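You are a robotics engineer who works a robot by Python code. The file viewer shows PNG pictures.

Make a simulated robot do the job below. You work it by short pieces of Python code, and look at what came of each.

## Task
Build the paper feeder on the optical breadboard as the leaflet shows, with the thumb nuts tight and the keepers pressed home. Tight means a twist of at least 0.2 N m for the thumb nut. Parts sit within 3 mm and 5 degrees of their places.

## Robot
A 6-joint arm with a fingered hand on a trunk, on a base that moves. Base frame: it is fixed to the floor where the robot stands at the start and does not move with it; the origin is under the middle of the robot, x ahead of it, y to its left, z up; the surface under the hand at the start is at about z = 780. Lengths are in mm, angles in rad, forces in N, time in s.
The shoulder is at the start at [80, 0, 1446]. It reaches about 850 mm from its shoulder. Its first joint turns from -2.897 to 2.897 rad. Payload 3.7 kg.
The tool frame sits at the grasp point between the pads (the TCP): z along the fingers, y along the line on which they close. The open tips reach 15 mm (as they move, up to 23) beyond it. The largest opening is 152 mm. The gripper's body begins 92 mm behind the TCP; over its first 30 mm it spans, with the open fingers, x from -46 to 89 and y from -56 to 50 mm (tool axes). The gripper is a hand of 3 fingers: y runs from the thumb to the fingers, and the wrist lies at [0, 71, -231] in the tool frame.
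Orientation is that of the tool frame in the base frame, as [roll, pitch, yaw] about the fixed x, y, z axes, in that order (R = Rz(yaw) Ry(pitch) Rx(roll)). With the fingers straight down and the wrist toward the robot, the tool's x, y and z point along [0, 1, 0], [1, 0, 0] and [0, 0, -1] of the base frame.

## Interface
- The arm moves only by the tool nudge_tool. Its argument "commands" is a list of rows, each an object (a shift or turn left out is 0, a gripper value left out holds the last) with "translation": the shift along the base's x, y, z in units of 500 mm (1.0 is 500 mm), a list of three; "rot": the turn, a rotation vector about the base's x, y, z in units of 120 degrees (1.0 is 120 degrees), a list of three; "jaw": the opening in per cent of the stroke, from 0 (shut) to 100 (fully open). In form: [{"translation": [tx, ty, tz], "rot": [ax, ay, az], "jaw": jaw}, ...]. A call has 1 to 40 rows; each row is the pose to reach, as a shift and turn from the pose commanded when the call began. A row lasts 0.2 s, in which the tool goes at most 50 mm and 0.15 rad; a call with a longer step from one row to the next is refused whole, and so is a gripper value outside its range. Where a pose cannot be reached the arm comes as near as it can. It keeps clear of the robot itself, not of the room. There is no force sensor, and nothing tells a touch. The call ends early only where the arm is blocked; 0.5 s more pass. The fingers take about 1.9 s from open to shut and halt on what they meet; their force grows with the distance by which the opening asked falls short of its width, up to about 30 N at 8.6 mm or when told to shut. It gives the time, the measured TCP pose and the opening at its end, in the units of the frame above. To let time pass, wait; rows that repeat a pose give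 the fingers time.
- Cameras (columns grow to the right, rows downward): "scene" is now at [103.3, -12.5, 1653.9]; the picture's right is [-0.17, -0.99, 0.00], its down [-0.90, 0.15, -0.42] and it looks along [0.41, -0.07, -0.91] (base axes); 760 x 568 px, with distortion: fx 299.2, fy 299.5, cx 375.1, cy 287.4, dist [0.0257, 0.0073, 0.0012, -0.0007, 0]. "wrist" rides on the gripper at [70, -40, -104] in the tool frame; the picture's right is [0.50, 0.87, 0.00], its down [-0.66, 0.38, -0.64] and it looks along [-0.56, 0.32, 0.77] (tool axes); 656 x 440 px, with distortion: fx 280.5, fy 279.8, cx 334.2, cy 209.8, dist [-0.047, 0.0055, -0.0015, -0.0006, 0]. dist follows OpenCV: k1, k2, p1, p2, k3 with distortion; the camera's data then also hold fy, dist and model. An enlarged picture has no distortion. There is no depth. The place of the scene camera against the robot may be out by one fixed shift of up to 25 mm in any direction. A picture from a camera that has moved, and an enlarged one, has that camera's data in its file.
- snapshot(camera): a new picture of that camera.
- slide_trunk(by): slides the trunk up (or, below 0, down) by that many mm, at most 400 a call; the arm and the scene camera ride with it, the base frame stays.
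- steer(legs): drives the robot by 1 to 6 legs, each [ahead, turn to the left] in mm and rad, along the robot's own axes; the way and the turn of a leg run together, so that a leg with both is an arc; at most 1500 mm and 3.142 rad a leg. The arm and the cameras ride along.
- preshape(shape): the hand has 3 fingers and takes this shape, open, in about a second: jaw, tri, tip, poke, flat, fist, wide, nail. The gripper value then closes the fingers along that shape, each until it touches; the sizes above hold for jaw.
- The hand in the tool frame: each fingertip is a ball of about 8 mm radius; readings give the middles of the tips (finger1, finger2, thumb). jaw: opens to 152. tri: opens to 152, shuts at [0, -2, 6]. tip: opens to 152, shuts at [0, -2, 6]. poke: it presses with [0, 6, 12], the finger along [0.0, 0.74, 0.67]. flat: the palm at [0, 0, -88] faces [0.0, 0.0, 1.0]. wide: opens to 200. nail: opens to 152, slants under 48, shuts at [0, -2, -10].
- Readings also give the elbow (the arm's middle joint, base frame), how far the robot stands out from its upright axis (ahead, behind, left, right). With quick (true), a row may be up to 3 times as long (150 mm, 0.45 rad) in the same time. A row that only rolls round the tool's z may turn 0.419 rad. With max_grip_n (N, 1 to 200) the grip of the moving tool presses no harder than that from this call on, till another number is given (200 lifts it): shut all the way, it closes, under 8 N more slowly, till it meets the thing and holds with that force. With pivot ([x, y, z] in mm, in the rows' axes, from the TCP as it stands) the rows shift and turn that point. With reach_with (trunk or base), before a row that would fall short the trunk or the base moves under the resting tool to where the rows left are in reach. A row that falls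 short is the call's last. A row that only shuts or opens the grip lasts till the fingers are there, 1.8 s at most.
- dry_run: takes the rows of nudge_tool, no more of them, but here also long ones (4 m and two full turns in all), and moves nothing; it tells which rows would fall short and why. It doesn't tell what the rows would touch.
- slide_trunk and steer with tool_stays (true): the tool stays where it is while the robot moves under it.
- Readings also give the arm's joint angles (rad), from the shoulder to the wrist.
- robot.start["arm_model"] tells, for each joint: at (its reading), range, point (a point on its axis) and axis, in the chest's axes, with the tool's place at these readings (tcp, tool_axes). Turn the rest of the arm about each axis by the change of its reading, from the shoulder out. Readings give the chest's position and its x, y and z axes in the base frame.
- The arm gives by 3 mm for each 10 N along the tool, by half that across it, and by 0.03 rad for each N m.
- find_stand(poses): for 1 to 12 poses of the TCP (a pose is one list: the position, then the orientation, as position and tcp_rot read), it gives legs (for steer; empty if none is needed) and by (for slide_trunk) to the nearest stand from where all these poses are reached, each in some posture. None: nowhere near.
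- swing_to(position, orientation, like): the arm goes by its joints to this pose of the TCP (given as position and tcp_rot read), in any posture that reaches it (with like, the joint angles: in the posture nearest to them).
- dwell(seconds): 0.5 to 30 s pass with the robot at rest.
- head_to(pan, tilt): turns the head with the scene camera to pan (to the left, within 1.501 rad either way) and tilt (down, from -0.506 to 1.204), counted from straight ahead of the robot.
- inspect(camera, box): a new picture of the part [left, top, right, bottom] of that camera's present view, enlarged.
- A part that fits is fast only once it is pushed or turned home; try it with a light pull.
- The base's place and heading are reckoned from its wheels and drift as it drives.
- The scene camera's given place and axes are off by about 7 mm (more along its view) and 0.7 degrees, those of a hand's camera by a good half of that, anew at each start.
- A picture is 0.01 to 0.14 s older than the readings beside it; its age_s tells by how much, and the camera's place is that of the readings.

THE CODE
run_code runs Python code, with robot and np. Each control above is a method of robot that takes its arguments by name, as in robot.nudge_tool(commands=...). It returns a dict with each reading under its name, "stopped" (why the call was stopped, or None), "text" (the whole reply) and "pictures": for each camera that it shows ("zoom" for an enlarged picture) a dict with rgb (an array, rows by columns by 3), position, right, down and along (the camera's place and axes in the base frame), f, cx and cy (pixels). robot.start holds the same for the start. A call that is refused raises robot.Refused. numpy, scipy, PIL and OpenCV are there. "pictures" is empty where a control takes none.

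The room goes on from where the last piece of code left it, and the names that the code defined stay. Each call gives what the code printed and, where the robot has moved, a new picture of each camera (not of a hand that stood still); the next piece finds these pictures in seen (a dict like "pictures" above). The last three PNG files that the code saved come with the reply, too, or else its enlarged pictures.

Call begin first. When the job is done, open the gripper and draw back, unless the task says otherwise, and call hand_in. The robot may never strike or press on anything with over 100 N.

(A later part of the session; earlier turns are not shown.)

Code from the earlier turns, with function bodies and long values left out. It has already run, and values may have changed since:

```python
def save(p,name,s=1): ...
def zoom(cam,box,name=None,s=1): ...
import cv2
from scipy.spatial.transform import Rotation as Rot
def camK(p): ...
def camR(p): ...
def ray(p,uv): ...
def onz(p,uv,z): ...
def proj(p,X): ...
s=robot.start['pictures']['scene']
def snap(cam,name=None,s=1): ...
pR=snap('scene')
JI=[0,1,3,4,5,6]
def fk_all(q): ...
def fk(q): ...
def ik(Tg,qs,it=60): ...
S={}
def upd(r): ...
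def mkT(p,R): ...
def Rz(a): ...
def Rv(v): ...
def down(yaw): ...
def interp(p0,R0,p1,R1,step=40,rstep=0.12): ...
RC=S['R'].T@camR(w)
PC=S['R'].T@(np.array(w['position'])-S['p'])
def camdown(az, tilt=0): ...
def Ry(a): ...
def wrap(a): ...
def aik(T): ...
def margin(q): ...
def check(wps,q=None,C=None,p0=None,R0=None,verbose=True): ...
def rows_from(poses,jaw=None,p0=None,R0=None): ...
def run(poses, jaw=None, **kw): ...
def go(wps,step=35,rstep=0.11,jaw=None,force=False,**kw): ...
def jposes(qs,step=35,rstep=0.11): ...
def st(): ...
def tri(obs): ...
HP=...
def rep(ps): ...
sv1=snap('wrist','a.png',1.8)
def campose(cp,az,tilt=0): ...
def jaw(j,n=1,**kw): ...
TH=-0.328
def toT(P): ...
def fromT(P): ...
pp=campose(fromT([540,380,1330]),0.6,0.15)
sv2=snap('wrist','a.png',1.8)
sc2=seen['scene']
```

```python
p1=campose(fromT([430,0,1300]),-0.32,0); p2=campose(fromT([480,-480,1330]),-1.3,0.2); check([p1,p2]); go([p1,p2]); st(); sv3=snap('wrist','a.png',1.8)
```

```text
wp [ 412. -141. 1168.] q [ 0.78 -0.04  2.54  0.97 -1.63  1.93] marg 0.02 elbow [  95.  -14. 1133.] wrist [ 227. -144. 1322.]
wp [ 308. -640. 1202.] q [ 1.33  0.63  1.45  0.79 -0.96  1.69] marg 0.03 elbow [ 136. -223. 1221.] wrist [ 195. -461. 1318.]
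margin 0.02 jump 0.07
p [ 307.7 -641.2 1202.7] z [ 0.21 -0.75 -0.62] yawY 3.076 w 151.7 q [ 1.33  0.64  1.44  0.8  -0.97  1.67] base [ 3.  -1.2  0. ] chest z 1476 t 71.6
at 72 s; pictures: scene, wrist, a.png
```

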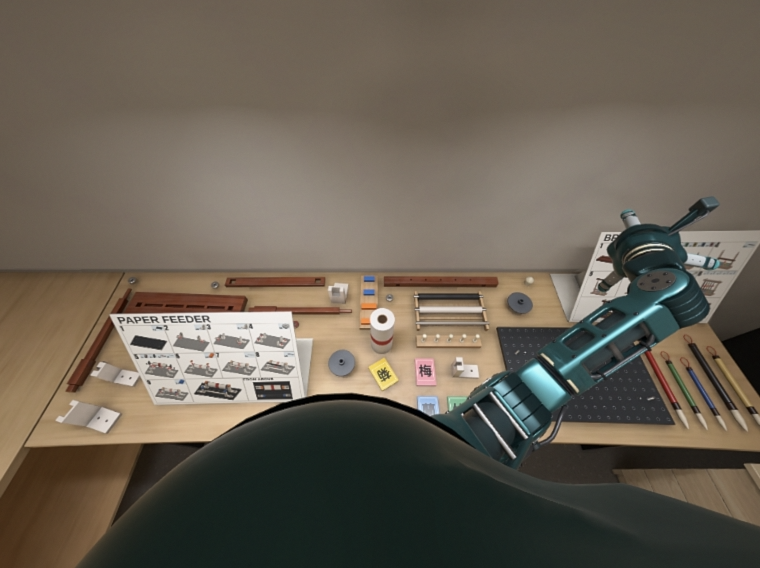

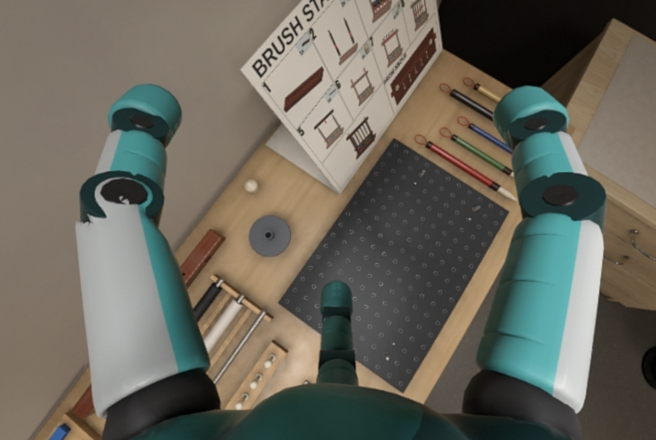

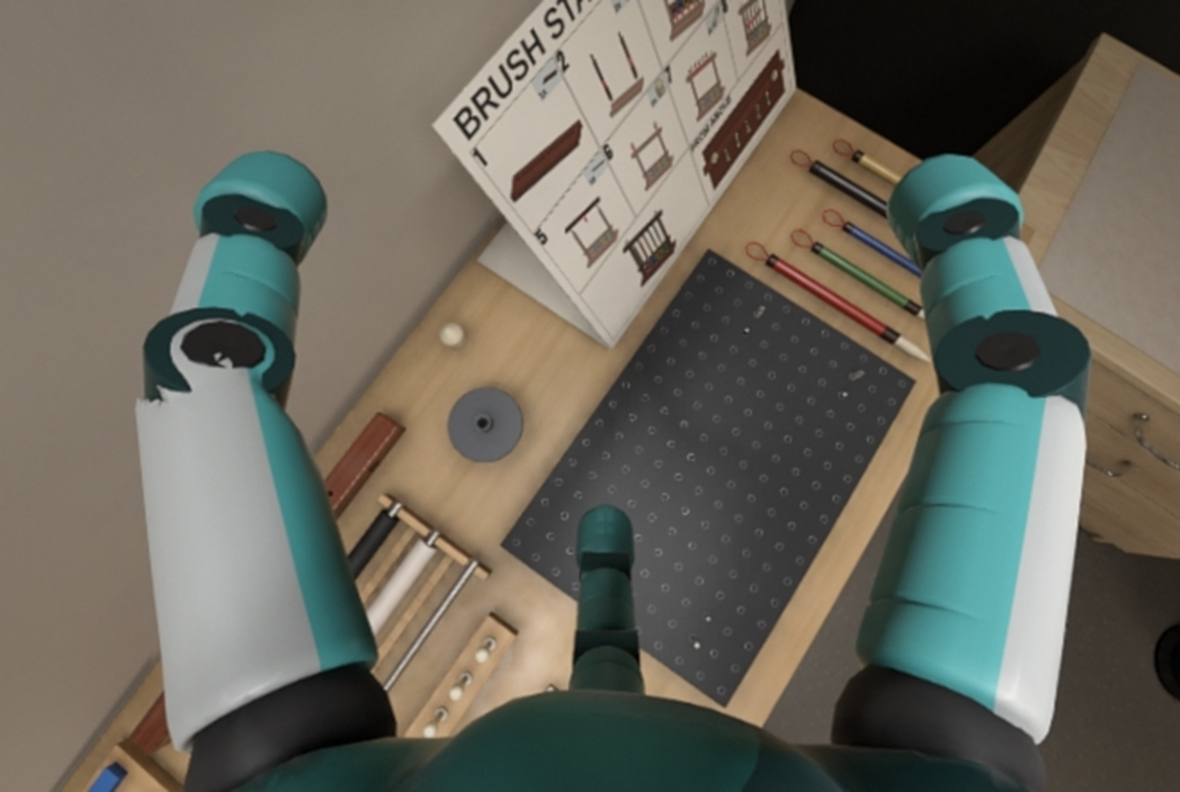

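```python
X,e=tri([(pR,(529,172)),(sv3,(613,18))]); print(toT(X),e); zd=X[2]
print(toT(onz(pR,(484,241),zd)),toT(onz(pR,(738,350),zd)),toT(onz(sv3,(655,232),zd)),toT(onz(sv3,(654,308),0)))
X,e=tri([(sc2,(601,233)),(sv3,(240,69))]); print('leaflet2 top',toT(X),e, toT(onz(sv3,(339,192),780)))
for uv in [(279,303),(395,139),(508,212),(403,392)]: print(toT(onz(sv3,uv,792)))
p2=campose(fromT([470,560,1320]),0.9,0.3); check([p1,p2]); go([p1,p2]); st(); sv4=snap('wrist','a.png',1.8)
```

```text
[  181.4  -1636.53   641.58] [18.4, 18.4]
[  184.28 -1085.48   641.58] [ -726.   -1100.82   641.58] [ -172.32 -1028.93   641.58] [ -919.93 -1185.66     0.  ]
leaflet2 top [ 669.55 -584.15 1093.17] [6.5, 6.5] [ 553.79 -609.41  780.  ]
[ 522.42 -368.32  792.  ]
[ 521.47 -767.06  792.  ]
[ 251.39 -766.17  792.  ]
[ 250.04 -369.65  792.  ]
wp [ 412. -141. 1168.] q [ 0.78 -0.04  2.54  0.98 -1.63  1.93] marg 0.02 elbow [  95.  -14. 1133.] wrist [ 227. -144. 1322.]
wp [ 653.  413. 1196.] q [-0.4   0.79  1.02  1.29 -1.16  1.08] marg 0.02 elbow [ 327.  106. 1262.] wrist [ 569.  208. 1291.]
margin 0.02 jump 0.11
p [ 655.3  417.9 1196.8] z [ 0.52  0.66 -0.54] yawY -0.973 w 151.7 q [-0.41  0.8   1.    1.3  -1.15  1.07] base [ 3.  -1.2  0. ] chest z 1475 t 78.7
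at 79 s; pictures: scene, wrist, a.png
```

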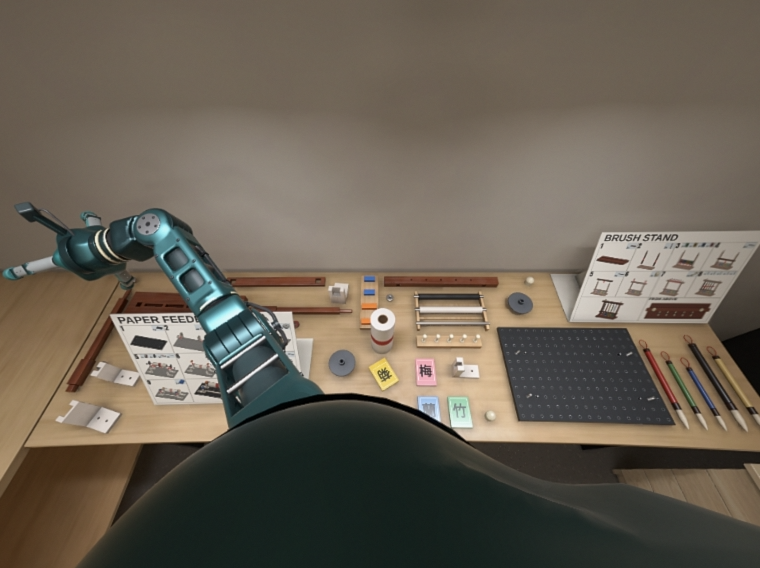

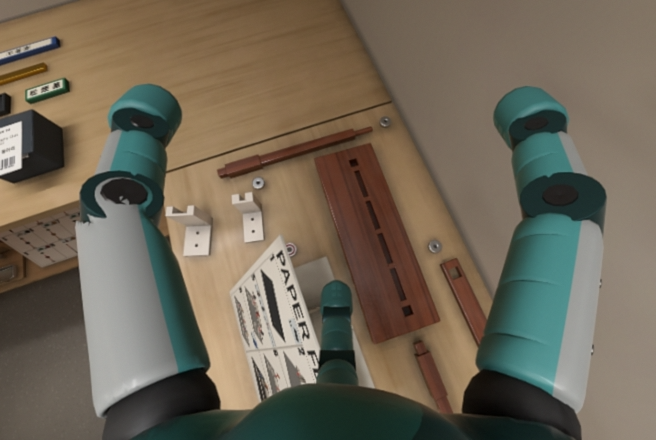

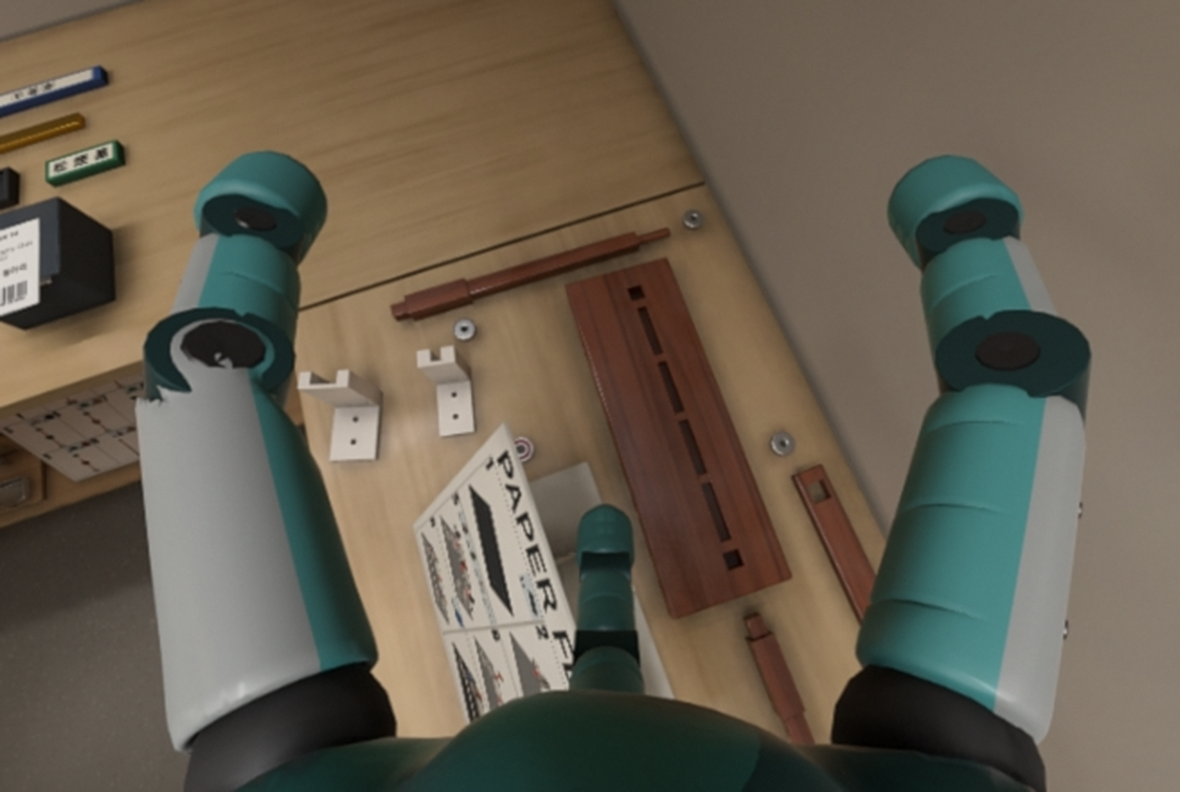

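```python
print('nut4',toT(onz(sv4,(258,183),792)).round(),'shortB',toT(onz(sv4,(243,198),850)).round(),'tallB',toT(onz(sv4,(182,212),860)).round(),'bear2',toT(onz(sv4,(290,249),786)).round(),'nut1',toT(onz(sv4,(385,122),792)).round())
X,e=tri([(sv4,(280,235)),(sc2,(111,314))]);print('leaf TL',toT(X),e)
go([p1]); st()
def baseT():
    b=S['base']; P=toT([b[0],b[1],0]); return np.array([P[0],P[1],wrap(b[2]-TH)])
print(baseT())
def steer(legs,**kw):
    r=upd(robot.steer(legs=[[float(a),float(b)] for a,b in legs],**kw))
    if r['stopped']: print('STEER STOPPED',r['stopped'])
    return r
steer([[-150,0]]); print(baseT())
b=baseT(); steer([[0,-np.pi/2-b[2]]]); print(baseT()); st(); robot.head_to(pan=0,tilt=0.9)
```

```text
nut4 [397. 824. 792.] shortB [372. 777. 850.] tallB [266. 783. 860.] bear2 [418. 674. 786.] nut1 [697. 871. 792.]
leaf TL [ 442.46  630.24 1060.97] [3.5, 3.5]
p [ 410.7 -147.9 1165.3] z [ 0.61 -0.2  -0.77] yawY -2.307 w 151.7 q [ 0.81 -0.04  2.52  1.   -1.63  1.91] base [ 3.  -1.2  0. ] chest z 1476 t 82.9
[ 3.23 -0.17  0.33]
[-136.89  -47.53    0.33]
[-139.73  -47.23   -1.54]
p [-408.3 -347.3 1165.2] z [-0.38 -0.52 -0.77] yawY 2.105 w 151.7 q [ 0.81 -0.04  2.52  0.99 -1.63  1.91] base [-147.5     0.3    -1.87] chest z 1476 t 89.0
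at 90 s; pictures: scene, wrist
```

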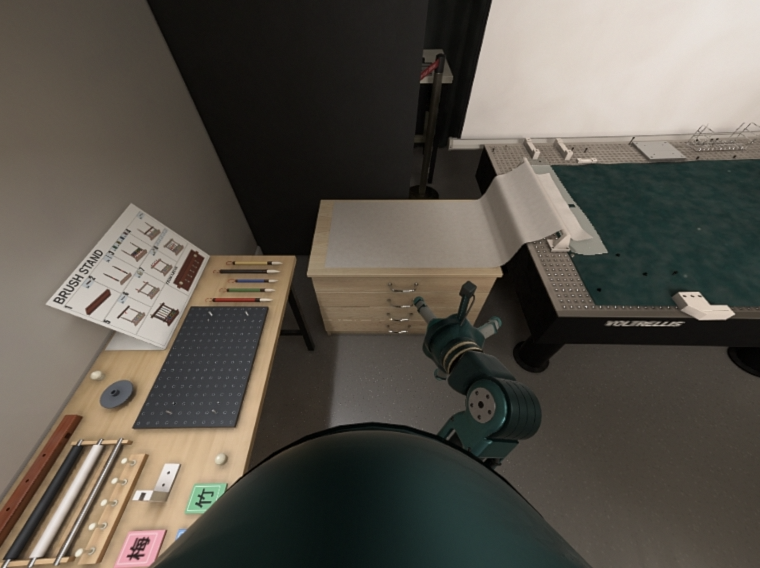

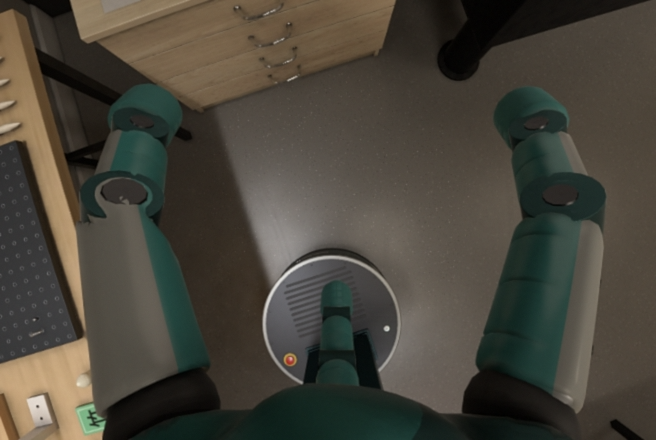

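```python
print(toT(onz(seen['scene'],(311,349),0)),toT(onz(seen['scene'],(330,334),0)))
def turnT(h):
    b=baseT(); d=wrap(h-b[2])
    if abs(d)>0.01: steer([[0,d]])
def driveT(X,Y,h=0.0,Xlane=-140):
    b=baseT()
    if abs(b[1]-Y)>25:
        if b[0]>Xlane+30: steer([[(Xlane-b[0])/np.cos(b[2]),0]])
        b=baseT(); d=np.array([Xlane-b[0],Y-b[1]]) if h==0 else np.array([Xlane-b[0],Y-(X-Xlane)*np.tan(h)-b[1]])
        turnT(np.arctan2(d[1],d[0])); steer([[np.linalg.norm(d),0]])
    turnT(h); b=baseT()
    if abs(X-b[0])>5: steer([[(X-b[0])/np.cos(b[2]),0]])
    print('base T',baseT())
driveT(30,-540); st(); robot.head_to(pan=0,tilt=1.0)
```

```text
[  287.99 -1021.59     0.  ] [  182.78 -1129.98     0.  ]
base T [  22.36 -516.74    0.01]
p [ 203.7 -767.  1164.7] z [ 0.52 -0.38 -0.77] yawY -2.626 w 151.7 q [ 0.8  -0.04  2.52  0.99 -1.63  1.91] base [-145.3  -496.4    -0.31] chest z 1474 t 100.0
at 101 s; pictures: scene, wrist
```

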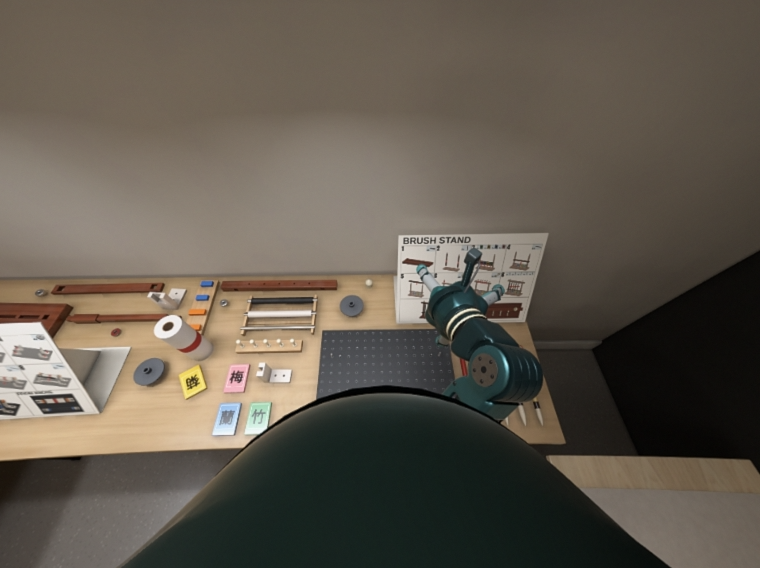

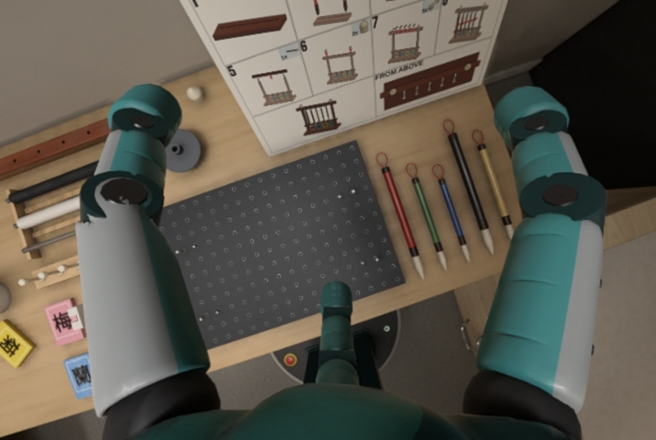

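```python
def ortho(p,c,half,res,ang=None,axes=None):
    # picture on a plane through c; up = heading ang, right = to the right of it
    if axes is None:
        ang=TH if ang is None else ang
        up=np.array([np.cos(ang),np.sin(ang),0]); ri=np.array([np.sin(ang),-np.cos(ang),0])
    else: ri,up=axes
    hx,hy=(half,half) if np.isscalar(half) else half
    xs=np.arange(-hx,hx+res/2,res); ys=np.arange(hy,-hy-res/2,-res)
    X,Y=np.meshgrid(xs,ys); P=np.array(c,float)+X[...,None]*ri+Y[...,None]*up
    uv=projf(p,P.reshape(-1,3)).reshape(X.shape+(2,)).astype(np.float32)
    im=cv2.remap(p['rgb'],uv[...,0],uv[...,1],cv2.INTER_CUBIC)
    return im,P,uv
def projf(p,X):
    K,d=camK(p); c=(np.atleast_2d(X)-np.array(p['position']))@camR(p)
    z=np.maximum(c[:,2],1e-3); x=c[:,0]/z; y=c[:,1]/z; r2=np.minimum(x*x+y*y,4)
    k=1+d[0]*r2+d[1]*r2**2
    xd=x*k+2*d[2]*x*y+d[3]*(r2+2*x*x); yd=y*k+d[2]*(r2+2*y*y)+2*d[3]*x*y
    return np.c_[K[0,0]*xd+K[0,2],K[1,1]*yd+K[1,2]]
w2=seen['wrist']
cs=[onz(w2,uv,792) for uv in [(357,141),(405,283),(208,346)]]; print([toT(c) for c in cs])
bc=(cs[0]+cs[2])/2; d=cs[2]-cs[1]; bang=np.arctan2(d[1],d[0])-np.pi/2; print(bc,bang)
pp=campose(bc+[0,0,330],TH,0); check([pp])
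```

```text
[array([ 539.64, -736.28,  792.  ]), array([ 267.38, -740.98,  792.  ]), array([ 264.3, -361.2,  792. ])]
[ 203.77 -648.98  792.  ] -0.3199033786493468
wp [ 209. -651.  990.] q [ 0.65 -0.42  2.11  1.14 -1.35  1.15] marg 0.05 elbow [-128. -436. 1149.] wrist [  23. -653. 1144.]
margin 0.05 jump 0.06
at 101 s; pictures: none, as the robot has not moved
```

```python
bc=fromT([400,-545,792])
def lookpose(target,dist,R):
    al=R@RC[:,2]; return (np.array(target,float)-al*dist-R@PC,R)
def qof(p,R,C=None):
    so=aik(np.linalg.inv(S['C'] if C is None else C)@mkT(p,R))
    return so[0] if so else None
cal=[]
for yaw,dist,tl in [(-2.6,330,0),(-2.6,240,0),(-2.0,260,0),(-1.4,240,0),(-0.8,230,0),(0.9,230,0),(1.5,260,0),(2.1,240,0),(2.6,300,0)]:
    P=lookpose(bc,dist,down(TH+yaw)); q=qof(*P); print(yaw,toT(P[0]).round(),None if q is None else (q[JI],round(margin(q),2)))
for az in [-2.4,-1.8,-1.2,1.2,1.8]:
    P=lookpose(bc,300,camdown(TH+az)); q=qof(*P); print('az',az,toT(P[0]).round(),None if q is None else (q[JI],round(margin(q),2)))
```

```text
-2.6 [ 515. -609.  940.] (array([ 0.36,  0.22,  1.57,  0.54, -1.34,  2.24]), np.float64(0.67))
-2.6 [ 464. -581.  871.] (array([ 0.34,  0.05,  1.53,  0.57, -1.15,  2.15]), np.float64(0.85))
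-2.0 [ 486. -537.  887.] (array([ 0.25,  0.19,  1.41,  0.69, -1.47,  1.74]), np.float64(0.54))
-1.4 [ 457. -498.  871.] (array([ 0.15,  0.21,  1.32,  0.67, -1.73,  1.31]), np.float64(0.27))
-0.8 [ 419. -480.  864.] (array([ 0.05,  0.2 ,  1.3 ,  0.51, -1.99,  0.86]), np.float64(0.01))
0.9 [ 333. -535.  864.] (array([-0.13, -0.07,  1.63, -0.52, -2.05, -0.89]), np.float64(-0.04))
1.5 [ 322. -583.  887.] (array([-0.01, -0.23,  1.87, -0.7 , -1.69, -1.54]), np.float64(0.32))
2.1 [ 363. -609.  871.] (array([ 0.15, -0.22,  1.8 , -0.58, -1.17, -2.12]), np.float64(0.76))
2.6 [ 398. -657.  917.] (array([ 0.43, -0.13,  1.9 , -0.09, -1.07, -3.01]), np.float64(-0.0))
az -2.4 [ 396. -549.  960.] (array([-0.33,  0.32,  1.21, -1.11, -2.03, -1.96]), np.float64(-0.02))
az -1.8 [ 398. -550.  960.] (array([-0.5 ,  0.04,  1.59, -1.19, -1.68, -2.23]), np.float64(0.33))
az -1.2 [ 402. -550.  960.] (array([-0.54, -0.27,  1.89, -1.12, -1.17, -2.45]), np.float64(0.55))
az 1.2 [ 402. -540.  960.] (array([ 0.63,  0.18,  1.41,  1.01, -2.39,  0.5 ]), np.float64(-0.38))
az 1.8 [ 399. -539.  960.] (array([ 0.44,  0.43,  1.02,  0.47, -2.57, -0.14]), np.float64(-0.56))
at 101 s; pictures: none, as the robot has not moved
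```

```python
def shot(box=None):
    r=upd(robot.dwell(seconds=0.5))
    p=robot.snapshot(camera='wrist')['pictures']['wrist'] if box is None else robot.inspect(camera='wrist',box=[int(b) for b in box])['pictures']['zoom']
    p=dict(p); p['tp']=S['p'].copy(); p['tR']=S['R'].copy(); p['q']=S['q'].copy(); p['C']=S['C'].copy()
    return p
bc=fromT([365,-540,792])
plan=[lookpose(bc,330,camdown(TH-0.3,-0.25)),lookpose(bc,290,down(TH-2.6)),lookpose(bc,220,down(TH-2.6)),lookpose(bc,220,down(TH-2.0)),lookpose(bc,290,down(TH-2.0)),lookpose(bc,230,down(TH-1.4)),lookpose(bc,215,down(TH-0.95)),lookpose(bc,230,Rv(fromT([0.3,0,0]))@down(TH-1.5)),lookpose(bc+fromT([60,0,0]),250,Rv(fromT([0,-0.3,0]))@down(TH-1.8))]
check(plan)
for p,R in plan: P=np.array([toT(x) for x in HP@R.T+p]); print(P[:,0].max().round(),P[:,2].min().round(),P[:,1].max().round())
```

```text
wp [ 215. -661.  983.] q [ 0.35 -0.35  2.18  0.7  -1.12  1.83] marg 0.05 elbow [-133. -472. 1142.] wrist [  73. -633. 1175.]
wp [ 243. -708.  910.] q [ 0.38  0.04  1.69  0.55 -1.29  2.2 ] marg 0.41 elbow [ -30. -554. 1134.] wrist [ 173. -723. 1140.]
wp [ 212. -674.  856.] q [ 0.35 -0.08  1.62  0.58 -1.12  2.11] marg 0.75 elbow [ -61. -528. 1131.] wrist [ 143. -689. 1087.]
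wp [ 231. -643.  856.] q [ 0.28  0.02  1.51  0.7  -1.43  1.66] marg 0.57 elbow [ -32. -548. 1134.] wrist [ 182. -695. 1087.]
wp [ 275. -654.  910.] q [ 0.24  0.13  1.57  0.68 -1.54  1.81] marg 0.46 elbow [   1. -566. 1141.] wrist [ 226. -705. 1140.]
wp [ 235. -605.  864.] q [ 0.16  0.09  1.45  0.67 -1.75  1.3 ] marg 0.26 elbow [  -8. -555. 1138.] wrist [ 224. -675. 1094.]
wp [ 211. -587.  852.] q [ 0.1   0.09  1.4   0.55 -1.94  0.95] marg 0.07 elbow [  -5. -551. 1138.] wrist [ 232. -655. 1083.]
wp [ 229. -633.  871.] q [ 0.43  0.18  1.24  0.9  -1.87  1.15] marg 0.07 elbow [   5. -591. 1145.] wrist [ 190. -763. 1071.]
wp [ 281. -642.  898.] q [ 0.25 -0.02  1.65  0.78 -1.4   1.41] marg 0.17 elbow [ -43. -539. 1132.] wrist [ 180. -680. 1113.]
margin 0.05 jump 0.07
477.0 941.0 -473.0
551.0 904.0 -523.0
512.0 850.0 -502.0
530.0 850.0 -455.0
575.0 904.0 -450.0
505.0 858.0 -410.0
475.0 846.0 -390.0
510.0 852.0 -444.0
541.0 868.0 -431.0
at 101 s; pictures: none, as the robot has not moved
```

```python
plan[0]=lookpose(bc+fromT([70,0,0]),330,camdown(TH-0.1,-0.25)); plan[4]=lookpose(bc+fromT([-20,0,0]),270,down(TH-2.0))
check(plan[:2])
CAL=[]
for P in plan:
    go([P]); a=shot(); b=shot([170,0,500,221]); CAL.append((a,b)); print(S['p']-P[0],Rot.from_matrix(S['R']@P[1].T).as_rotvec()*1000)
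save(CAL[2][1],'a.png'); save(CAL[5][1],'b.png')
print({k:v for k,v in CAL[2][1].items() if k not in('rgb','C')},CAL[2][1]['rgb'].shape)
```

```text
wp [ 287. -674.  983.] q [ 0.31 -0.11  1.98  0.78 -1.25  1.74] marg 0.06 elbow [ -69. -523. 1131.] wrist [ 142. -675. 1175.]
wp [ 243. -708.  910.] q [ 0.38  0.04  1.69  0.55 -1.29  2.2 ] marg 0.60 elbow [ -30. -554. 1134.] wrist [ 173. -723. 1140.]
margin 0.06 jump 0.05
[-1.5   0.64  0.55] [-0.77 -1.3   0.69]
[-1.96  0.58  0.44] [ 1.53 -2.32  1.2 ]
[-1.71 -1.93  1.76] [-5.22  0.5   0.2 ]
[ 2.63  0.82 -1.14] [ 1.12  0.32 -5.8 ]
[1.6  1.12 0.26] [ 1.84 -0.36  3.2 ]
[-0.62 -0.79 -0.3 ] [-4.85 -1.26  0.2 ]
[ 0.22  2.54 -2.41] [2.57 3.91 1.2 ]
[-1.13 -2.56  1.53] [ 0.97 -1.39 -2.62]
[-0.28  0.65  2.21] [2.72 1.73 3.93]
{'position': array([ 264.4, -734.8,  961.6]), 'right': array([-0.74, -0.67,  0.  ]), 'down': array([-0.51,  0.57,  0.64]), 'along': array([-0.43,  0.47, -0.77]), 'f': 536.1, 'cx': 325.7, 'cy': 419.5, 'age_s': 0.022, 'tp': array([ 210.6, -676.2,  857.7]), 'tR': array([[ 0.21, -0.98, -0.  ],
       [-0.98, -0.21, -0.01],
       [ 0.  ,  0.  , -1.  ]]), 'q': array([ 0.35, -0.08,  0.  ,  1.61,  0.58, -1.11,  2.1 ])} (444, 656, 3)
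at 123 s; pictures: scene, wrist, a.png, b.png
```

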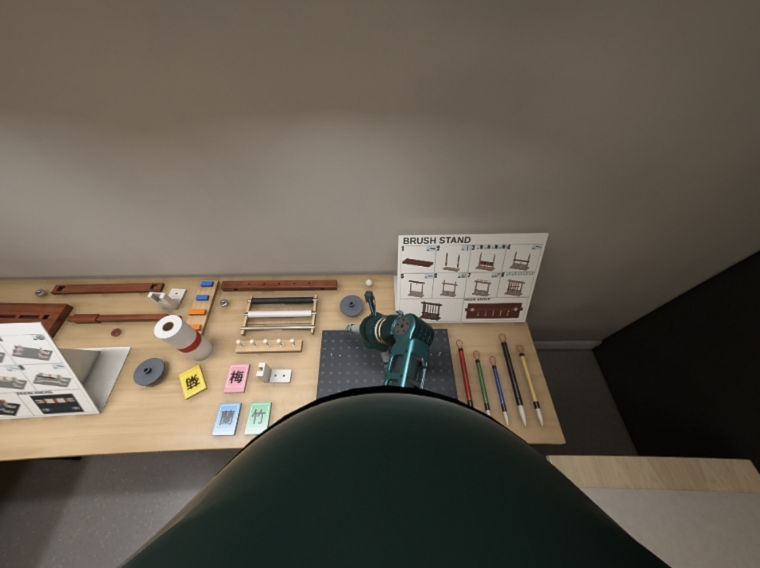

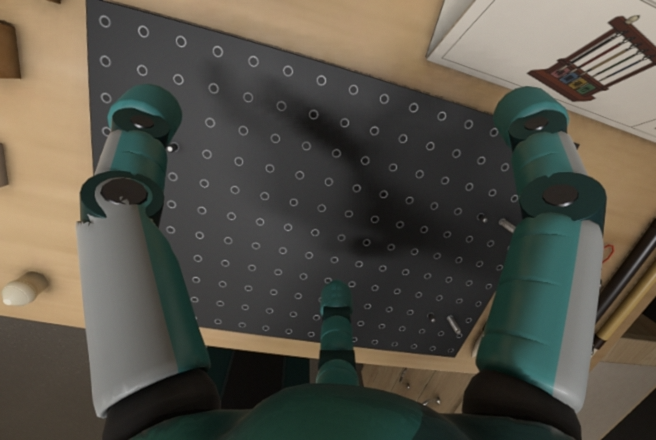

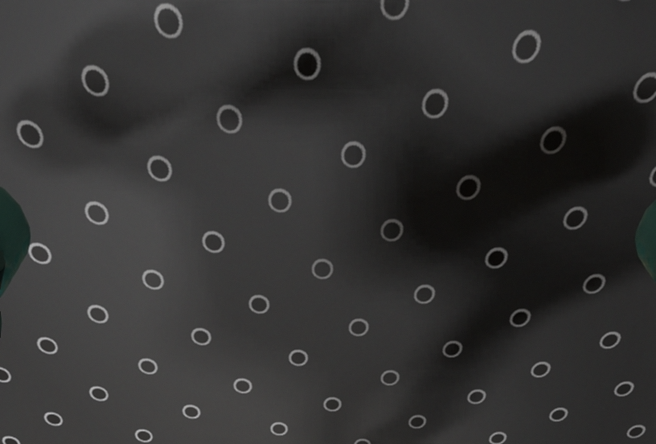

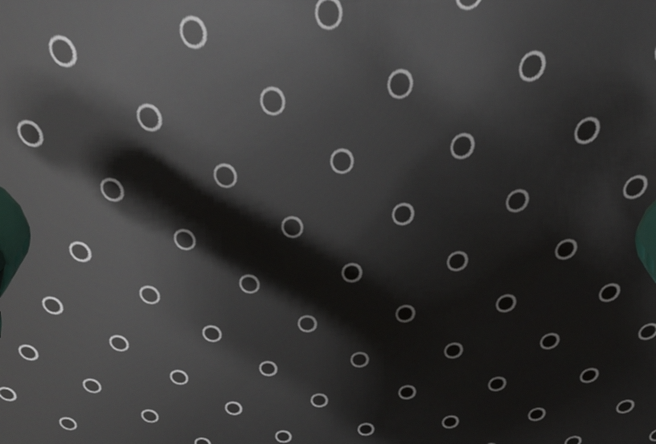

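```python
from scipy.optimize import least_squares
def ringT(res):
    n=int(round(6/res)); y,x=np.mgrid[-n:n+1,-n:n+1]*res; r=np.hypot(x,y)
    return np.exp(-((r-3.1)/0.7)**2).astype(np.float32)
def find_rings(p,c,half,res=0.4,thr=0.6):
    im,P,uv=ortho(p,c,half,res); g=cv2.cvtColor(im,cv2.COLOR_RGB2GRAY).astype(np.float32)
    t=ringT(res); n=t.shape[0]//2; m=cv2.matchTemplate(g,t,cv2.TM_CCOEFF_NORMED)
    mx=cv2.dilate(m,np.ones((int(12/res),)*2)); out=[]
    H,W=p['rgb'].shape[:2]
    for y,x in zip(*np.where((m==mx)&(m>thr))):
        if not(0<y<m.shape[0]-1 and 0<x<m.shape[1]-1): continue
        dx=0.5*(m[y,x-1]-m[y,x+1])/(m[y,x-1]-2*m[y,x]+m[y,x+1]); dy=0.5*(m[y-1,x]-m[y+1,x])/(m[y-1,x]-2*m[y,x]+m[y+1,x])
        X=P[y+n,x+n]+dx*(P[0,1]-P[0,0])+dy*(P[1,0]-P[0,0]); u=projf(p,X)[0]
        e=uv[[y,y,y+2*n,y+2*n],[x,x+2*n,x,x+2*n]]
        if e.min()>0 and e[:,0].max()<W-1 and e[:,1].max()<H-1: out.append((X,u,m[y,x]))
    return out
# board frame: origin at the far-left hole; x away from the robot, y left, z up
def gridfit(p,B,rings):
    Bi=np.linalg.inv(B); L=np.array([Bi[:3,:3]@X+Bi[:3,3] for X,u,s in rings])[:,:2]; U=np.array([u for X,u,s in rings])
    cam=(Bi[:3,:3]@np.array(p['position'])+Bi[:3,3])[:2]; d=np.linalg.norm(L-cam,axis=1); near=np.argsort(d)[:max(8,len(d)//4)]
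    off=np.angle(np.exp(2j*np.pi*L[near]/25).mean(0))*25/2/np.pi
    G=np.round((L-off)/25)*25; ok=np.zeros(len(L),bool); ok[near]=True; ok&=np.linalg.norm(L-off-G,axis=1)<6
    for it in range(4):
        if it<1: A,_=cv2.estimateAffine2D(L[ok],G[ok],ransacReprojThreshold=2); L2=L@A[:,:2].T+A[:,2]
        else: Hh,_=cv2.findHomography(L[ok],G[ok],cv2.RANSAC,1.0); L2=cv2.perspectiveTransform(L[None],Hh)[0]
        G=np.round(L2/25)*25; ok=(np.linalg.norm(L2-G,axis=1)<(3 if it<2 else 0.8))&(G[:,0]<=0)&(G[:,0]>=-250)&(G[:,1]<=0)&(G[:,1]>=-375)
    return np.c_[G[ok],np.zeros(ok.sum())],U[ok],off
def pnp(p,G,U,B):
    K,d=camK(p); Tc=np.linalg.inv(mkT(p['position'],camR(p)))@B
    rv=Rot.from_matrix(Tc[:3,:3]).as_rotvec()
    ok,rv,tv=cv2.solvePnP(G,U,K,d,rv.reshape(3,1).copy(),Tc[:3,3].reshape(3,1).copy(),True)
    e=cv2.projectPoints(G,rv,tv,K,d)[0][:,0]-U
    return mkT(tv[:,0],Rv(rv[:,0])),np.sqrt((e**2).mean())
a=CAL[8][0]; o=onz(a,(104,21),792); print(toT(o))
B=mkT(o,Rz(-0.32))
TCB=[]
for a,b in CAL:
    for p in (a,b):
        rg=find_rings(p,B[:3,3]+B[:3,:3]@[-125,-187,0],(215,150)); G,U,off=gridfit(p,B,rg); T,e=pnp(p,G,U,B)
        Bw=mkT(p['position'],camR(p))@T; p['G'],p['U'],p['T']=G,U,T
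        print(len(rg),len(G),off.round(1),'rms %.2f'%e,(Bw@[-125,-187,0,1])[:3].round(1),Rot.from_matrix(Bw[:3,:3]).as_rotvec()*1000)
```

```text
[ 519.5  -347.34  792.  ]
162 162 [ 3.5 -1.7] rms 0.06 [ 205.  -638.2  794.8] [  -0.69    0.97 -304.66]
63 63 [ 3.2 -1.6] rms 0.03 [ 204.4 -638.4  795. ] [  -0.76    1.53 -304.5 ]
136 136 [0.3 0.4] rms 0.08 [ 202.8 -636.   797.4] [  -0.21    1.9  -303.05]
70 70 [0.5 0.8] rms 0.03 [ 202.4 -636.   797.7] [   0.6     3.58 -302.57]
113 113 [ 0.3 -0.5] rms 0.09 [ 202.8 -636.2  796.1] [  -2.64    2.73 -303.29]
42 42 [ 0.7 -0.3] rms 0.04 [ 202.5 -636.1  796.4] [  -1.84    3.72 -303.11]
109 109 [ 0.6 -3.7] rms 0.08 [ 203.1 -639.   796.2] [  -2.17    0.64 -303.32]
42 42 [ 0.9 -3.3] rms 0.07 [ 202.9 -639.1  796.3] [  -1.79    2.46 -303.2 ]
126 126 [-0.9 -3.8] rms 0.08 [ 201.8 -639.2  797.6] [  -3.66   -0.19 -303.96]
66 66 [-0.6 -3.6] rms 0.06 [ 201.7 -639.3  797.8] [  -3.16    1.78 -303.93]
116 116 [ 1.7 -5.6] rms 0.09 [ 203.9 -640.5  795.3] [  -4.05   -1.29 -305.4 ]
45 45 [ 1.7 -5.4] rms 0.06 [ 203.8 -640.7  795.5] [  -4.21    0.44 -305.51]
99 99 [ 3.4 -8.7] rms 0.09 [ 205.1 -642.7  797.1] [  -3.99   -1.24 -303.  ]
40 40 [ 3.2 -8.1] rms 0.06 [ 205.1 -642.9  797.4] [  -4.56   -0.17 -302.71]
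114 114 [ 1.6 -5.4] rms 0.07 [ 202.7 -640.9  795.3] [  -2.11    1.75 -302.51]
51 51 [ 1.7 -5.3] rms 0.04 [ 202.6 -641.2  795.5] [  -2.25    3.18 -302.18]
135 135 [ 1.5 -3.6] rms 0.06 [ 203.7 -640.   796.4] [  -0.86    0.45 -303.2 ]
50 50 [ 1.9 -3.5] rms 0.04 [ 203.5 -640.1  796.7] [  -0.52    1.48 -303.33]
at 123 s; pictures: none, as the robot has not moved
```

```python
u_,_,vt_=np.linalg.svd(RC); RC=u_@vt_
print(np.mean([a['tR'].T@(np.array(a['position'])-a['tp']) for a,b in CAL],0),np.std([a['tR'].T@(np.array(a['position'])-a['tp']) for a,b in CAL],0))
RC0=Rot.from_matrix([a['tR'].T@camR(a) for a,b in CAL]).mean().as_matrix(); PC0=np.array([70,-40,-104.])
print(RC0.round(4), (Rot.from_matrix([a['tR'].T@camR(a)@RC0.T for a,b in CAL]).as_rotvec()*1000).round(1))
def v2T(v): return mkT(v[:3],Rv(v[3:6]))
def handeye(data,mode,B0):
    def res(x):
        X=mkT(PC0+x[:3],Rv(x[3:6])@RC0); Bw=mkT(B0[:3,3]+x[6:9],Rv(x[9:12])@B0[:3,:3]); out=[]
        for p in data:
            Tt=mkT(p['tp'],p['tR']) if mode=='tcp' else (mkT(p['position'],camR(p))@np.linalg.inv(mkT(PC0,RC0)) if mode=='cam' else p['C']@fk(p['q']))
            Tv=Bw@np.linalg.inv(p['T'])@np.linalg.inv(X)
            out+=list(Tv[:3,3]-Tt[:3,3])+list(Rot.from_matrix(Tv[:3,:3]@Tt[:3,:3].T).as_rotvec()*300)
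        return np.array(out)
    s=least_squares(res,np.zeros(12)); print(mode,s.x[:3],s.x[3:6]*1000,B0[:3,3]+s.x[6:9],s.x[9:]*1000); r=s.fun.reshape(-1,6); r[:,3:]*=1000/300; print(r.round(2)); print(r.std(0)); 
    print('sd',np.sqrt(np.diag(np.linalg.inv(s.jac.T@s.jac)))[:3]*s.fun.std()); return s.x
B=mkT(CAL[8][0]['position'],camR(CAL[8][0]))@CAL[8][0]['T']
for m in ['tcp','cam','fk']: x=handeye([a for a,b in CAL],m,B)
```

```text
[  69.43  -40.18 -104.37] [0.81 0.63 0.91]
[[ 0.5  -0.66 -0.56]
 [ 0.87  0.38  0.32]
 [-0.   -0.64  0.77]] [[ 1.   0.2 -0.1]
 [ 1.2 -2.2 -0.8]
 [ 0.   1.2 -0.4]
 [ 0.9 -0.4 -0.1]
 [-1.2  0.6  1.1]
 [ 0.2  0.4  1.9]
 [-1.7 -1.1 -0.8]
 [-0.6 -0.7 -1.6]
 [ 0.2  2.   0.7]]
tcp [ 2.3  -4.12 -0.02] [ 2.02 -1.42 -4.15] [ 382.13 -496.2   796.01] [0.57 0.8  3.86]
[[-0.42 -0.35  0.88  0.15 -0.61  0.94]
 [ 0.01 -0.11  0.1   0.33  0.41  0.35]
 [ 0.11  0.63 -0.43 -0.99 -0.36  0.23]
 [ 0.32 -0.14 -0.98  0.29  0.44 -0.11]
 [-0.3  -0.35 -1.17 -0.31  1.81 -0.67]
 [ 0.31 -0.15  0.16  1.87  0.5   0.04]
 [-0.2  -0.72  0.51  0.46  0.63  0.29]
 [ 0.45  0.34  0.54 -0.9   0.06  0.45]
 [-0.28  0.86  0.4  -1.3  -1.63 -1.57]]
[0.3  0.48 0.67 0.91 0.9  0.69]
sd [0.58 0.69 1.34]
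cam [ 2.56 -3.76 -3.32] [ 2.51  0.2  -5.38] [ 381.47 -496.27  799.67] [-0.27 -1.03  5.04]
[[-0.89 -0.02  0.39  0.51 -0.41  0.75]
 [ 0.22 -0.03 -0.74 -1.45  0.15 -0.48]
 [ 0.13 -0.18  0.38  0.82 -1.09 -0.26]
 [-0.61  0.1   0.43 -0.68  0.47 -0.22]
 [ 0.65  0.11 -1.01  0.89  1.06  0.43]
 [-0.37 -0.96  1.38  0.69  0.78  1.85]
 [ 0.   -0.06 -0.43  0.58 -0.36 -0.53]
 [ 0.86  0.9   0.31 -1.08 -0.16 -0.78]
 [ 0.01  0.14 -0.71 -0.68 -0.07 -0.81]]
[0.53 0.45 0.73 0.86 0.62 0.82]
sd [0.58 0.68 1.32]
fk [ 2.88 -3.3  -3.37] [ 1.46 -0.55 -1.79] [ 382.93 -497.73  799.96] [-0.59  0.26  1.91]
[[ 0.05 -0.48 -0.   -0.33 -0.65 -0.77]
 [-0.01  0.15 -0.15 -0.11 -0.13 -0.95]
 [-0.   -0.36  0.16 -1.07 -0.14 -0.41]
 [ 0.06  0.49 -0.24  1.   -0.26  1.47]
 [-0.01  0.62 -0.21  0.38 -0.1   1.32]
 [ 0.36 -0.64  0.33 -1.19 -0.52 -0.48]
 [ 0.    0.21 -0.01  0.21  0.46  1.01]
 [ 0.06  0.04  0.32 -0.79  0.79  0.36]
 [-0.49 -0.04 -0.19  1.26  0.51 -1.22]]
[0.21 0.4  0.21 0.82 0.46 0.97]
sd [0.49 0.59 1.13]
at 123 s; pictures: none, as the robot has not moved
```

```python
for a,b in CAL:
    Tf=a['C']@fk(a['q']); Tc=mkT(a['position'],camR(a))@np.linalg.inv(mkT(PC0,RC0))
    print(Tf[:3,3]-a['tp'],Tc[:3,3]-a['tp'],Rot.from_matrix(Tf[:3,:3]@a['tR'].T).as_rotvec()*1000,a['C'][:3,3],(Rot.from_matrix(a['C'][:3,:3]).as_rotvec()*1000), np.array(a['position'])-np.array(b['position']))
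print(S['r']['text'])
```

```text
[ 1.45 -0.74  1.95] [ 1.01 -0.32  1.18] [-0.66  0.02  2.3 ] [-142.6 -499.4 1476.8] [   0.      0.2  -315.62] [ 0.2  0.  -0.2]
[ 0.92 -0.68  1.07] [-0.53  0.34  1.27] [ 0.24 -0.36  1.72] [-142.7 -499.5 1476.8] [   0.05    0.11 -315.62] [ 0.1 -0.1  0. ]
[1.09 0.55 0.16] [-0.29  1.12 -0.47] [-0.1  -1.11  1.06] [-142.8 -499.5 1476.8] [   0.      0.   -315.62] [ 0.   0.  -0.1]
[ 0.82 -0.91 -0.01] [ 0.26  0.18 -1.05] [-0.87  0.4  -1.16] [-142.8 -499.4 1476.8] [   0.      0.   -315.62] [0.1 0.  0.1]
[ 0.24 -1.23 -0.21] [-1.69  0.01  0.22] [-0.85  1.61 -1.57] [-142.8 -499.5 1476.8] [  -0.      0.1  -315.62] [-0.1  0.  -0.1]
[0.06 0.09 0.52] [-0.37  1.08 -0.9 ] [2.58 1.26 0.94] [-142.8 -499.4 1476.8] [   0.      0.   -315.62] [0.1 0.  0.1]
[-0.36 -1.56  1.18] [-1.43 -0.64  1.21] [-0.62  0.62 -0.3 ] [-142.7 -499.5 1476.8] [  -0.      0.1  -315.62] [ 0.   0.1 -0.1]
[0.83 0.87 1.29] [-1.1   0.62  0.82] [-0.76 -1.27  0.68] [-142.8 -499.6 1476.8] [   0.16    0.06 -315.62] [ 0.1 -0.2  0. ]
[1.51 0.26 1.38] [-0.27  0.9   1.59] [-3.48 -2.01  0.18] [-142.9 -499.2 1476.8] [  -0.2    -0.1  -315.62] [0.  0.  0.2]
time_s: 123.0
position: [280.8, -641.2, 900.0]
tcp_rot: [-3.07, -0.289, -0.564]
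width: 151.7
shape: jaw
fingertips: [[72.6, 41.8, 5.5], [-72.4, 41.2, 6.0], [0.1, -85.2, 5.4]]
joint angles: [0.244, -0.017, 0.0, 1.653, 0.78, -1.405, 1.415]
elbow: [-42.5, -541.2, 1132.4]
trunk travel left (down, up): [-836.0, 4.0]
robot x, y, heading: [-145.3, -496.4, -0.314]
stands out: [521.0, 268.0, 304.0, 304.0]
chest position: [-142.9, -499.4, 1476.8]
chest axes: [[0.9506, -0.3104, 0.0], [0.3104, 0.9506, 0.0], [0.0, 0.0, 1.0]]
head pan, tilt: [-0.002, 1.0]
at 123 s; pictures: none, as the robot has not moved
```

```python
def fuse(p):
    Tf=p['C']@fk(p['q']); Tc=mkT(p['position0'],p['R0'])@np.linalg.inv(mkT(PC0,RC0))
    Tf[:3,3]-=FKB
    P=0.5*Tf[:3,3]+0.25*p['tp']+0.25*Tc[:3,3]
    R=Rot.from_matrix([Tf[:3,:3],p['tR'],Tc[:3,:3]]).mean(weights=[1,1,1]).as_matrix()
    return mkT(P,R)
FKB=np.array([0.7,-0.4,0.7])
for a,b in CAL:
    for p in (a,b): p['position0']=np.array(p['position']); p['R0']=camR(p); p['Tt']=fuse(p)
def handeye2(data,B0,prior=2.5):
    def res(x):
        X=mkT(PC0+x[:3],Rv(x[3:6])@RC0); Bw=mkT(B0[:3,3]+x[6:9],Rv(x[9:12])@B0[:3,:3]); out=[]
        for p in data:
            Tt=p['Tt']; Tv=Bw@np.linalg.inv(p['T'])@np.linalg.inv(X)
            out+=list(Tv[:3,3]-Tt[:3,3])+list(Rot.from_matrix(Tv[:3,:3]@Tt[:3,:3].T).as_rotvec()*500)
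        return np.array(out+list(x[:3]*0.3/prior)+list(x[9:11]*500))
    s=least_squares(res,np.zeros(12)); x=s.x; print(x[:3],x[3:6]*1000,B0[:3,3]+x[6:9],x[9:]*1000); print(s.fun[:-5].reshape(-1,6).std(0))
    return mkT(PC0+x[:3],Rv(x[3:6])@RC0),mkT(B0[:3,3]+x[6:9],Rv(x[9:12])@B0[:3,:3])
XC,B=handeye2([a for a,b in CAL],B)
def setcam(p,Tt=None):
    T=(p['Tt'] if Tt is None else Tt)@XC; p['position']=T[:3,3].copy(); p['right'],p['down'],p['along']=T[:3,0].copy(),T[:3,1].copy(),T[:3,2].copy(); return p
LOG=[]
def look(box=None,wait=True):
    if wait: upd(robot.dwell(seconds=0.5))
    p=robot.snapshot(camera='wrist')['pictures']['wrist'] if box is None else robot.inspect(camera='wrist',box=[int(round(b)) for b in box])['pictures']['zoom']
    p=dict(p); p['tp']=S['p'].copy(); p['tR']=S['R'].copy(); p['q']=S['q'].copy(); p['C']=S['C'].copy(); p['position0']=np.array(p['position']); p['R0']=camR(p)
    p['Tt']=fuse(p); S['Tt']=p['Tt']; S['full']=p if box is None else S.get('full')
    return setcam(p)
def zoomat(full,X,z=6):
    u=projf(full,X)[0]; hw,hh=328/z,220/z
    u=np.clip(u,[hw,hh],[656-hw,440-hh])
    return look([u[0]-hw,u[1]-hh,u[0]+hw,u[1]+hh],wait=False)
def inB(v): return B[:3,:3]@np.array(v,float)+B[:3,3]
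def toB(X): return B[:3,:3].T@(np.array(X,float)-B[:3,3])
BA=np.arctan2(B[1,0],B[0,0]); print(BA)
P=(inB([-150,10,105]),down(BA-1.5)); check([P]); print(toT(P[0]))
```

```text
[ 2.61 -3.6  -2.41] [ 2.13 -0.56 -3.63] [ 381.97 -496.72  798.48] [ 0.02 -0.11  3.46]
[0.22 0.28 0.35 0.22 0.22 0.25]
-0.29974698201590405
wp [ 242. -443.  904.] q [-0.36 -0.02  1.72  0.67 -1.5   1.86] marg 0.51 elbow [ -38. -523. 1135.] wrist [ 226. -512. 1134.]
margin 0.51 jump 0.05
[ 371.42 -341.34  903.51]
at 123 s; pictures: none, as the robot has not moved
```

```python
P=(inB([-110,-25,100]),down(BA-1.5)); go([P]); f1=look(); 
z1=zoomat(f1,inB([-200,-37,10]),5); save(z1,'a.png',1.5); z2=zoomat(f1,inB([-75,-37,10]),4); save(z2,'b.png',1.5)
```

```text
at 125 s; pictures: scene, wrist, a.png, b.png
```

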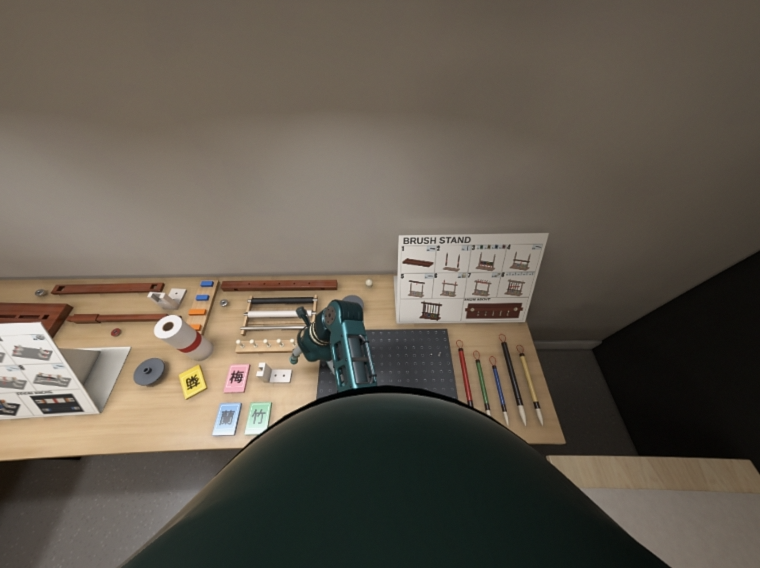

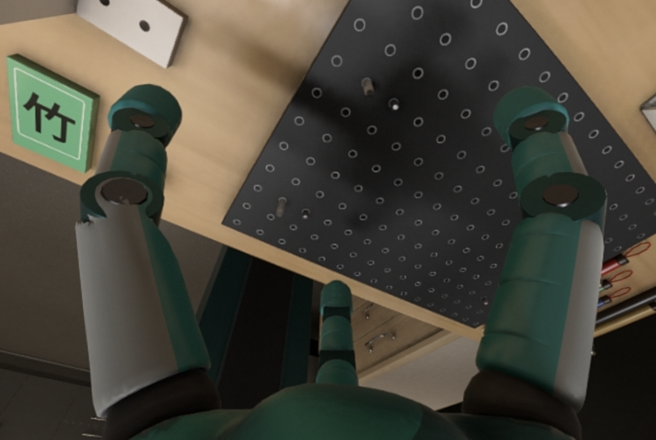

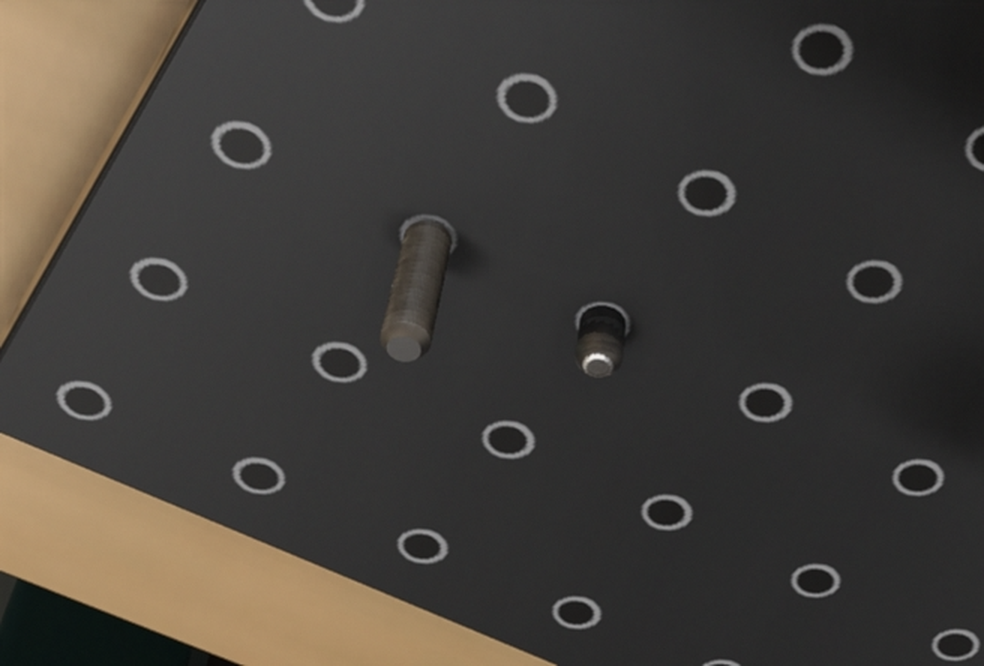

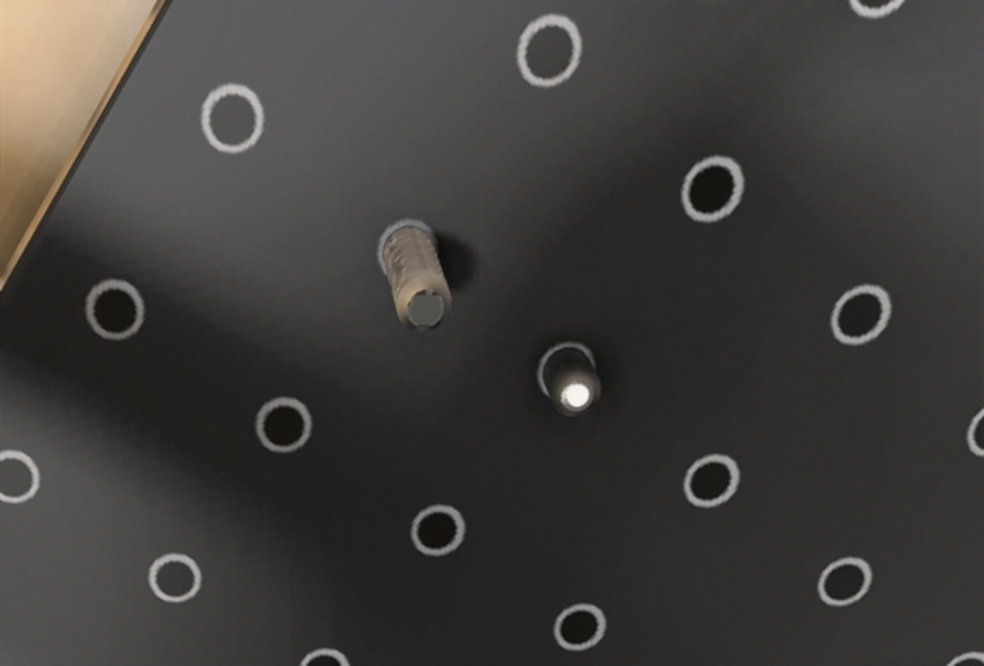

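```python
def boardfit(p,Bg=None,verbose=True):
    Bg=B if Bg is None else Bg
    rg=find_rings(p,Bg[:3,3]+Bg[:3,:3]@[-125,-187,0],(225,160)); G,U,off=gridfit(p,Bg,rg); T,e=pnp(p,G,U,Bg)
    Bw=mkT(p['position'],camR(p))@T
    if verbose: print('board: n',len(G),'rms %.2f'%e,'shift',(Bw@[-125,-187,0,1]-Bg@[-125,-187,0,1])[:3],'rot',Rot.from_matrix(Bw[:3,:3]@Bg[:3,:3].T).as_rotvec()*1000)
    return Bw
Bw=boardfit(f1)
def height_on(p,uv,base,axis=np.array([0,0,1.])):
    v=ray(p,uv); A=np.c_[axis,-v]; t=np.linalg.lstsq(A,np.array(p['position'])-base,rcond=None)[0]
    return t[0],np.linalg.norm(base+axis*t[0]-np.array(p['position'])-v*t[1])
def inF(F,v): return F[:3,:3]@np.array(v,float)+F[:3,3]
def toF(F,X): return F[:3,:3].T@(np.array(X,float)-F[:3,3])
print(height_on(z1,np.array([403,347])/1.5,inF(Bw,[-200,-25,0])),height_on(z1,np.array([597,367])/1.5,inF(Bw,[-200,-50,0])),height_on(z2,np.array([425,309])/1.5,inF(Bw,[-75,-25,0])),height_on(z2,np.array([576,396])/1.5,inF(Bw,[-75,-50,0])))
sa=onz(f1,(125,18),795); print(toT(sa),toB(sa))
P=(sa+[0,0,125]+fromT([45,0,0]),down(BA-2.0)); check([P]); go([P]); f2=look(); z3=zoomat(f2,sa+[0,0,25]+fromT([0,20,0]),2.2); save(z3,'a.png',1.8)
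```

```text
board: n 120 rms 0.08 shift [ 0.61 -0.45  0.15] rot [-0.06 -0.89 -0.04]
(np.float64(21.155303726861145), np.float64(0.35187797594772824)) (np.float64(9.102877462196544), np.float64(0.3725637694387103)) (np.float64(22.42635977908251), np.float64(0.20660608596988458)) (np.float64(9.346081024794962), np.float64(0.01233183314243711))
[ 390.71 -226.55  795.  ] [-127.46  124.29   -3.41]
wp [ 339. -355.  920.] q [-0.63  0.23  1.46  0.37 -1.1   2.54] marg 0.46 elbow [  41. -489. 1153.] wrist [ 292. -408. 1151.]
margin 0.46 jump 0.08
at 127 s; pictures: scene, wrist, a.png
```

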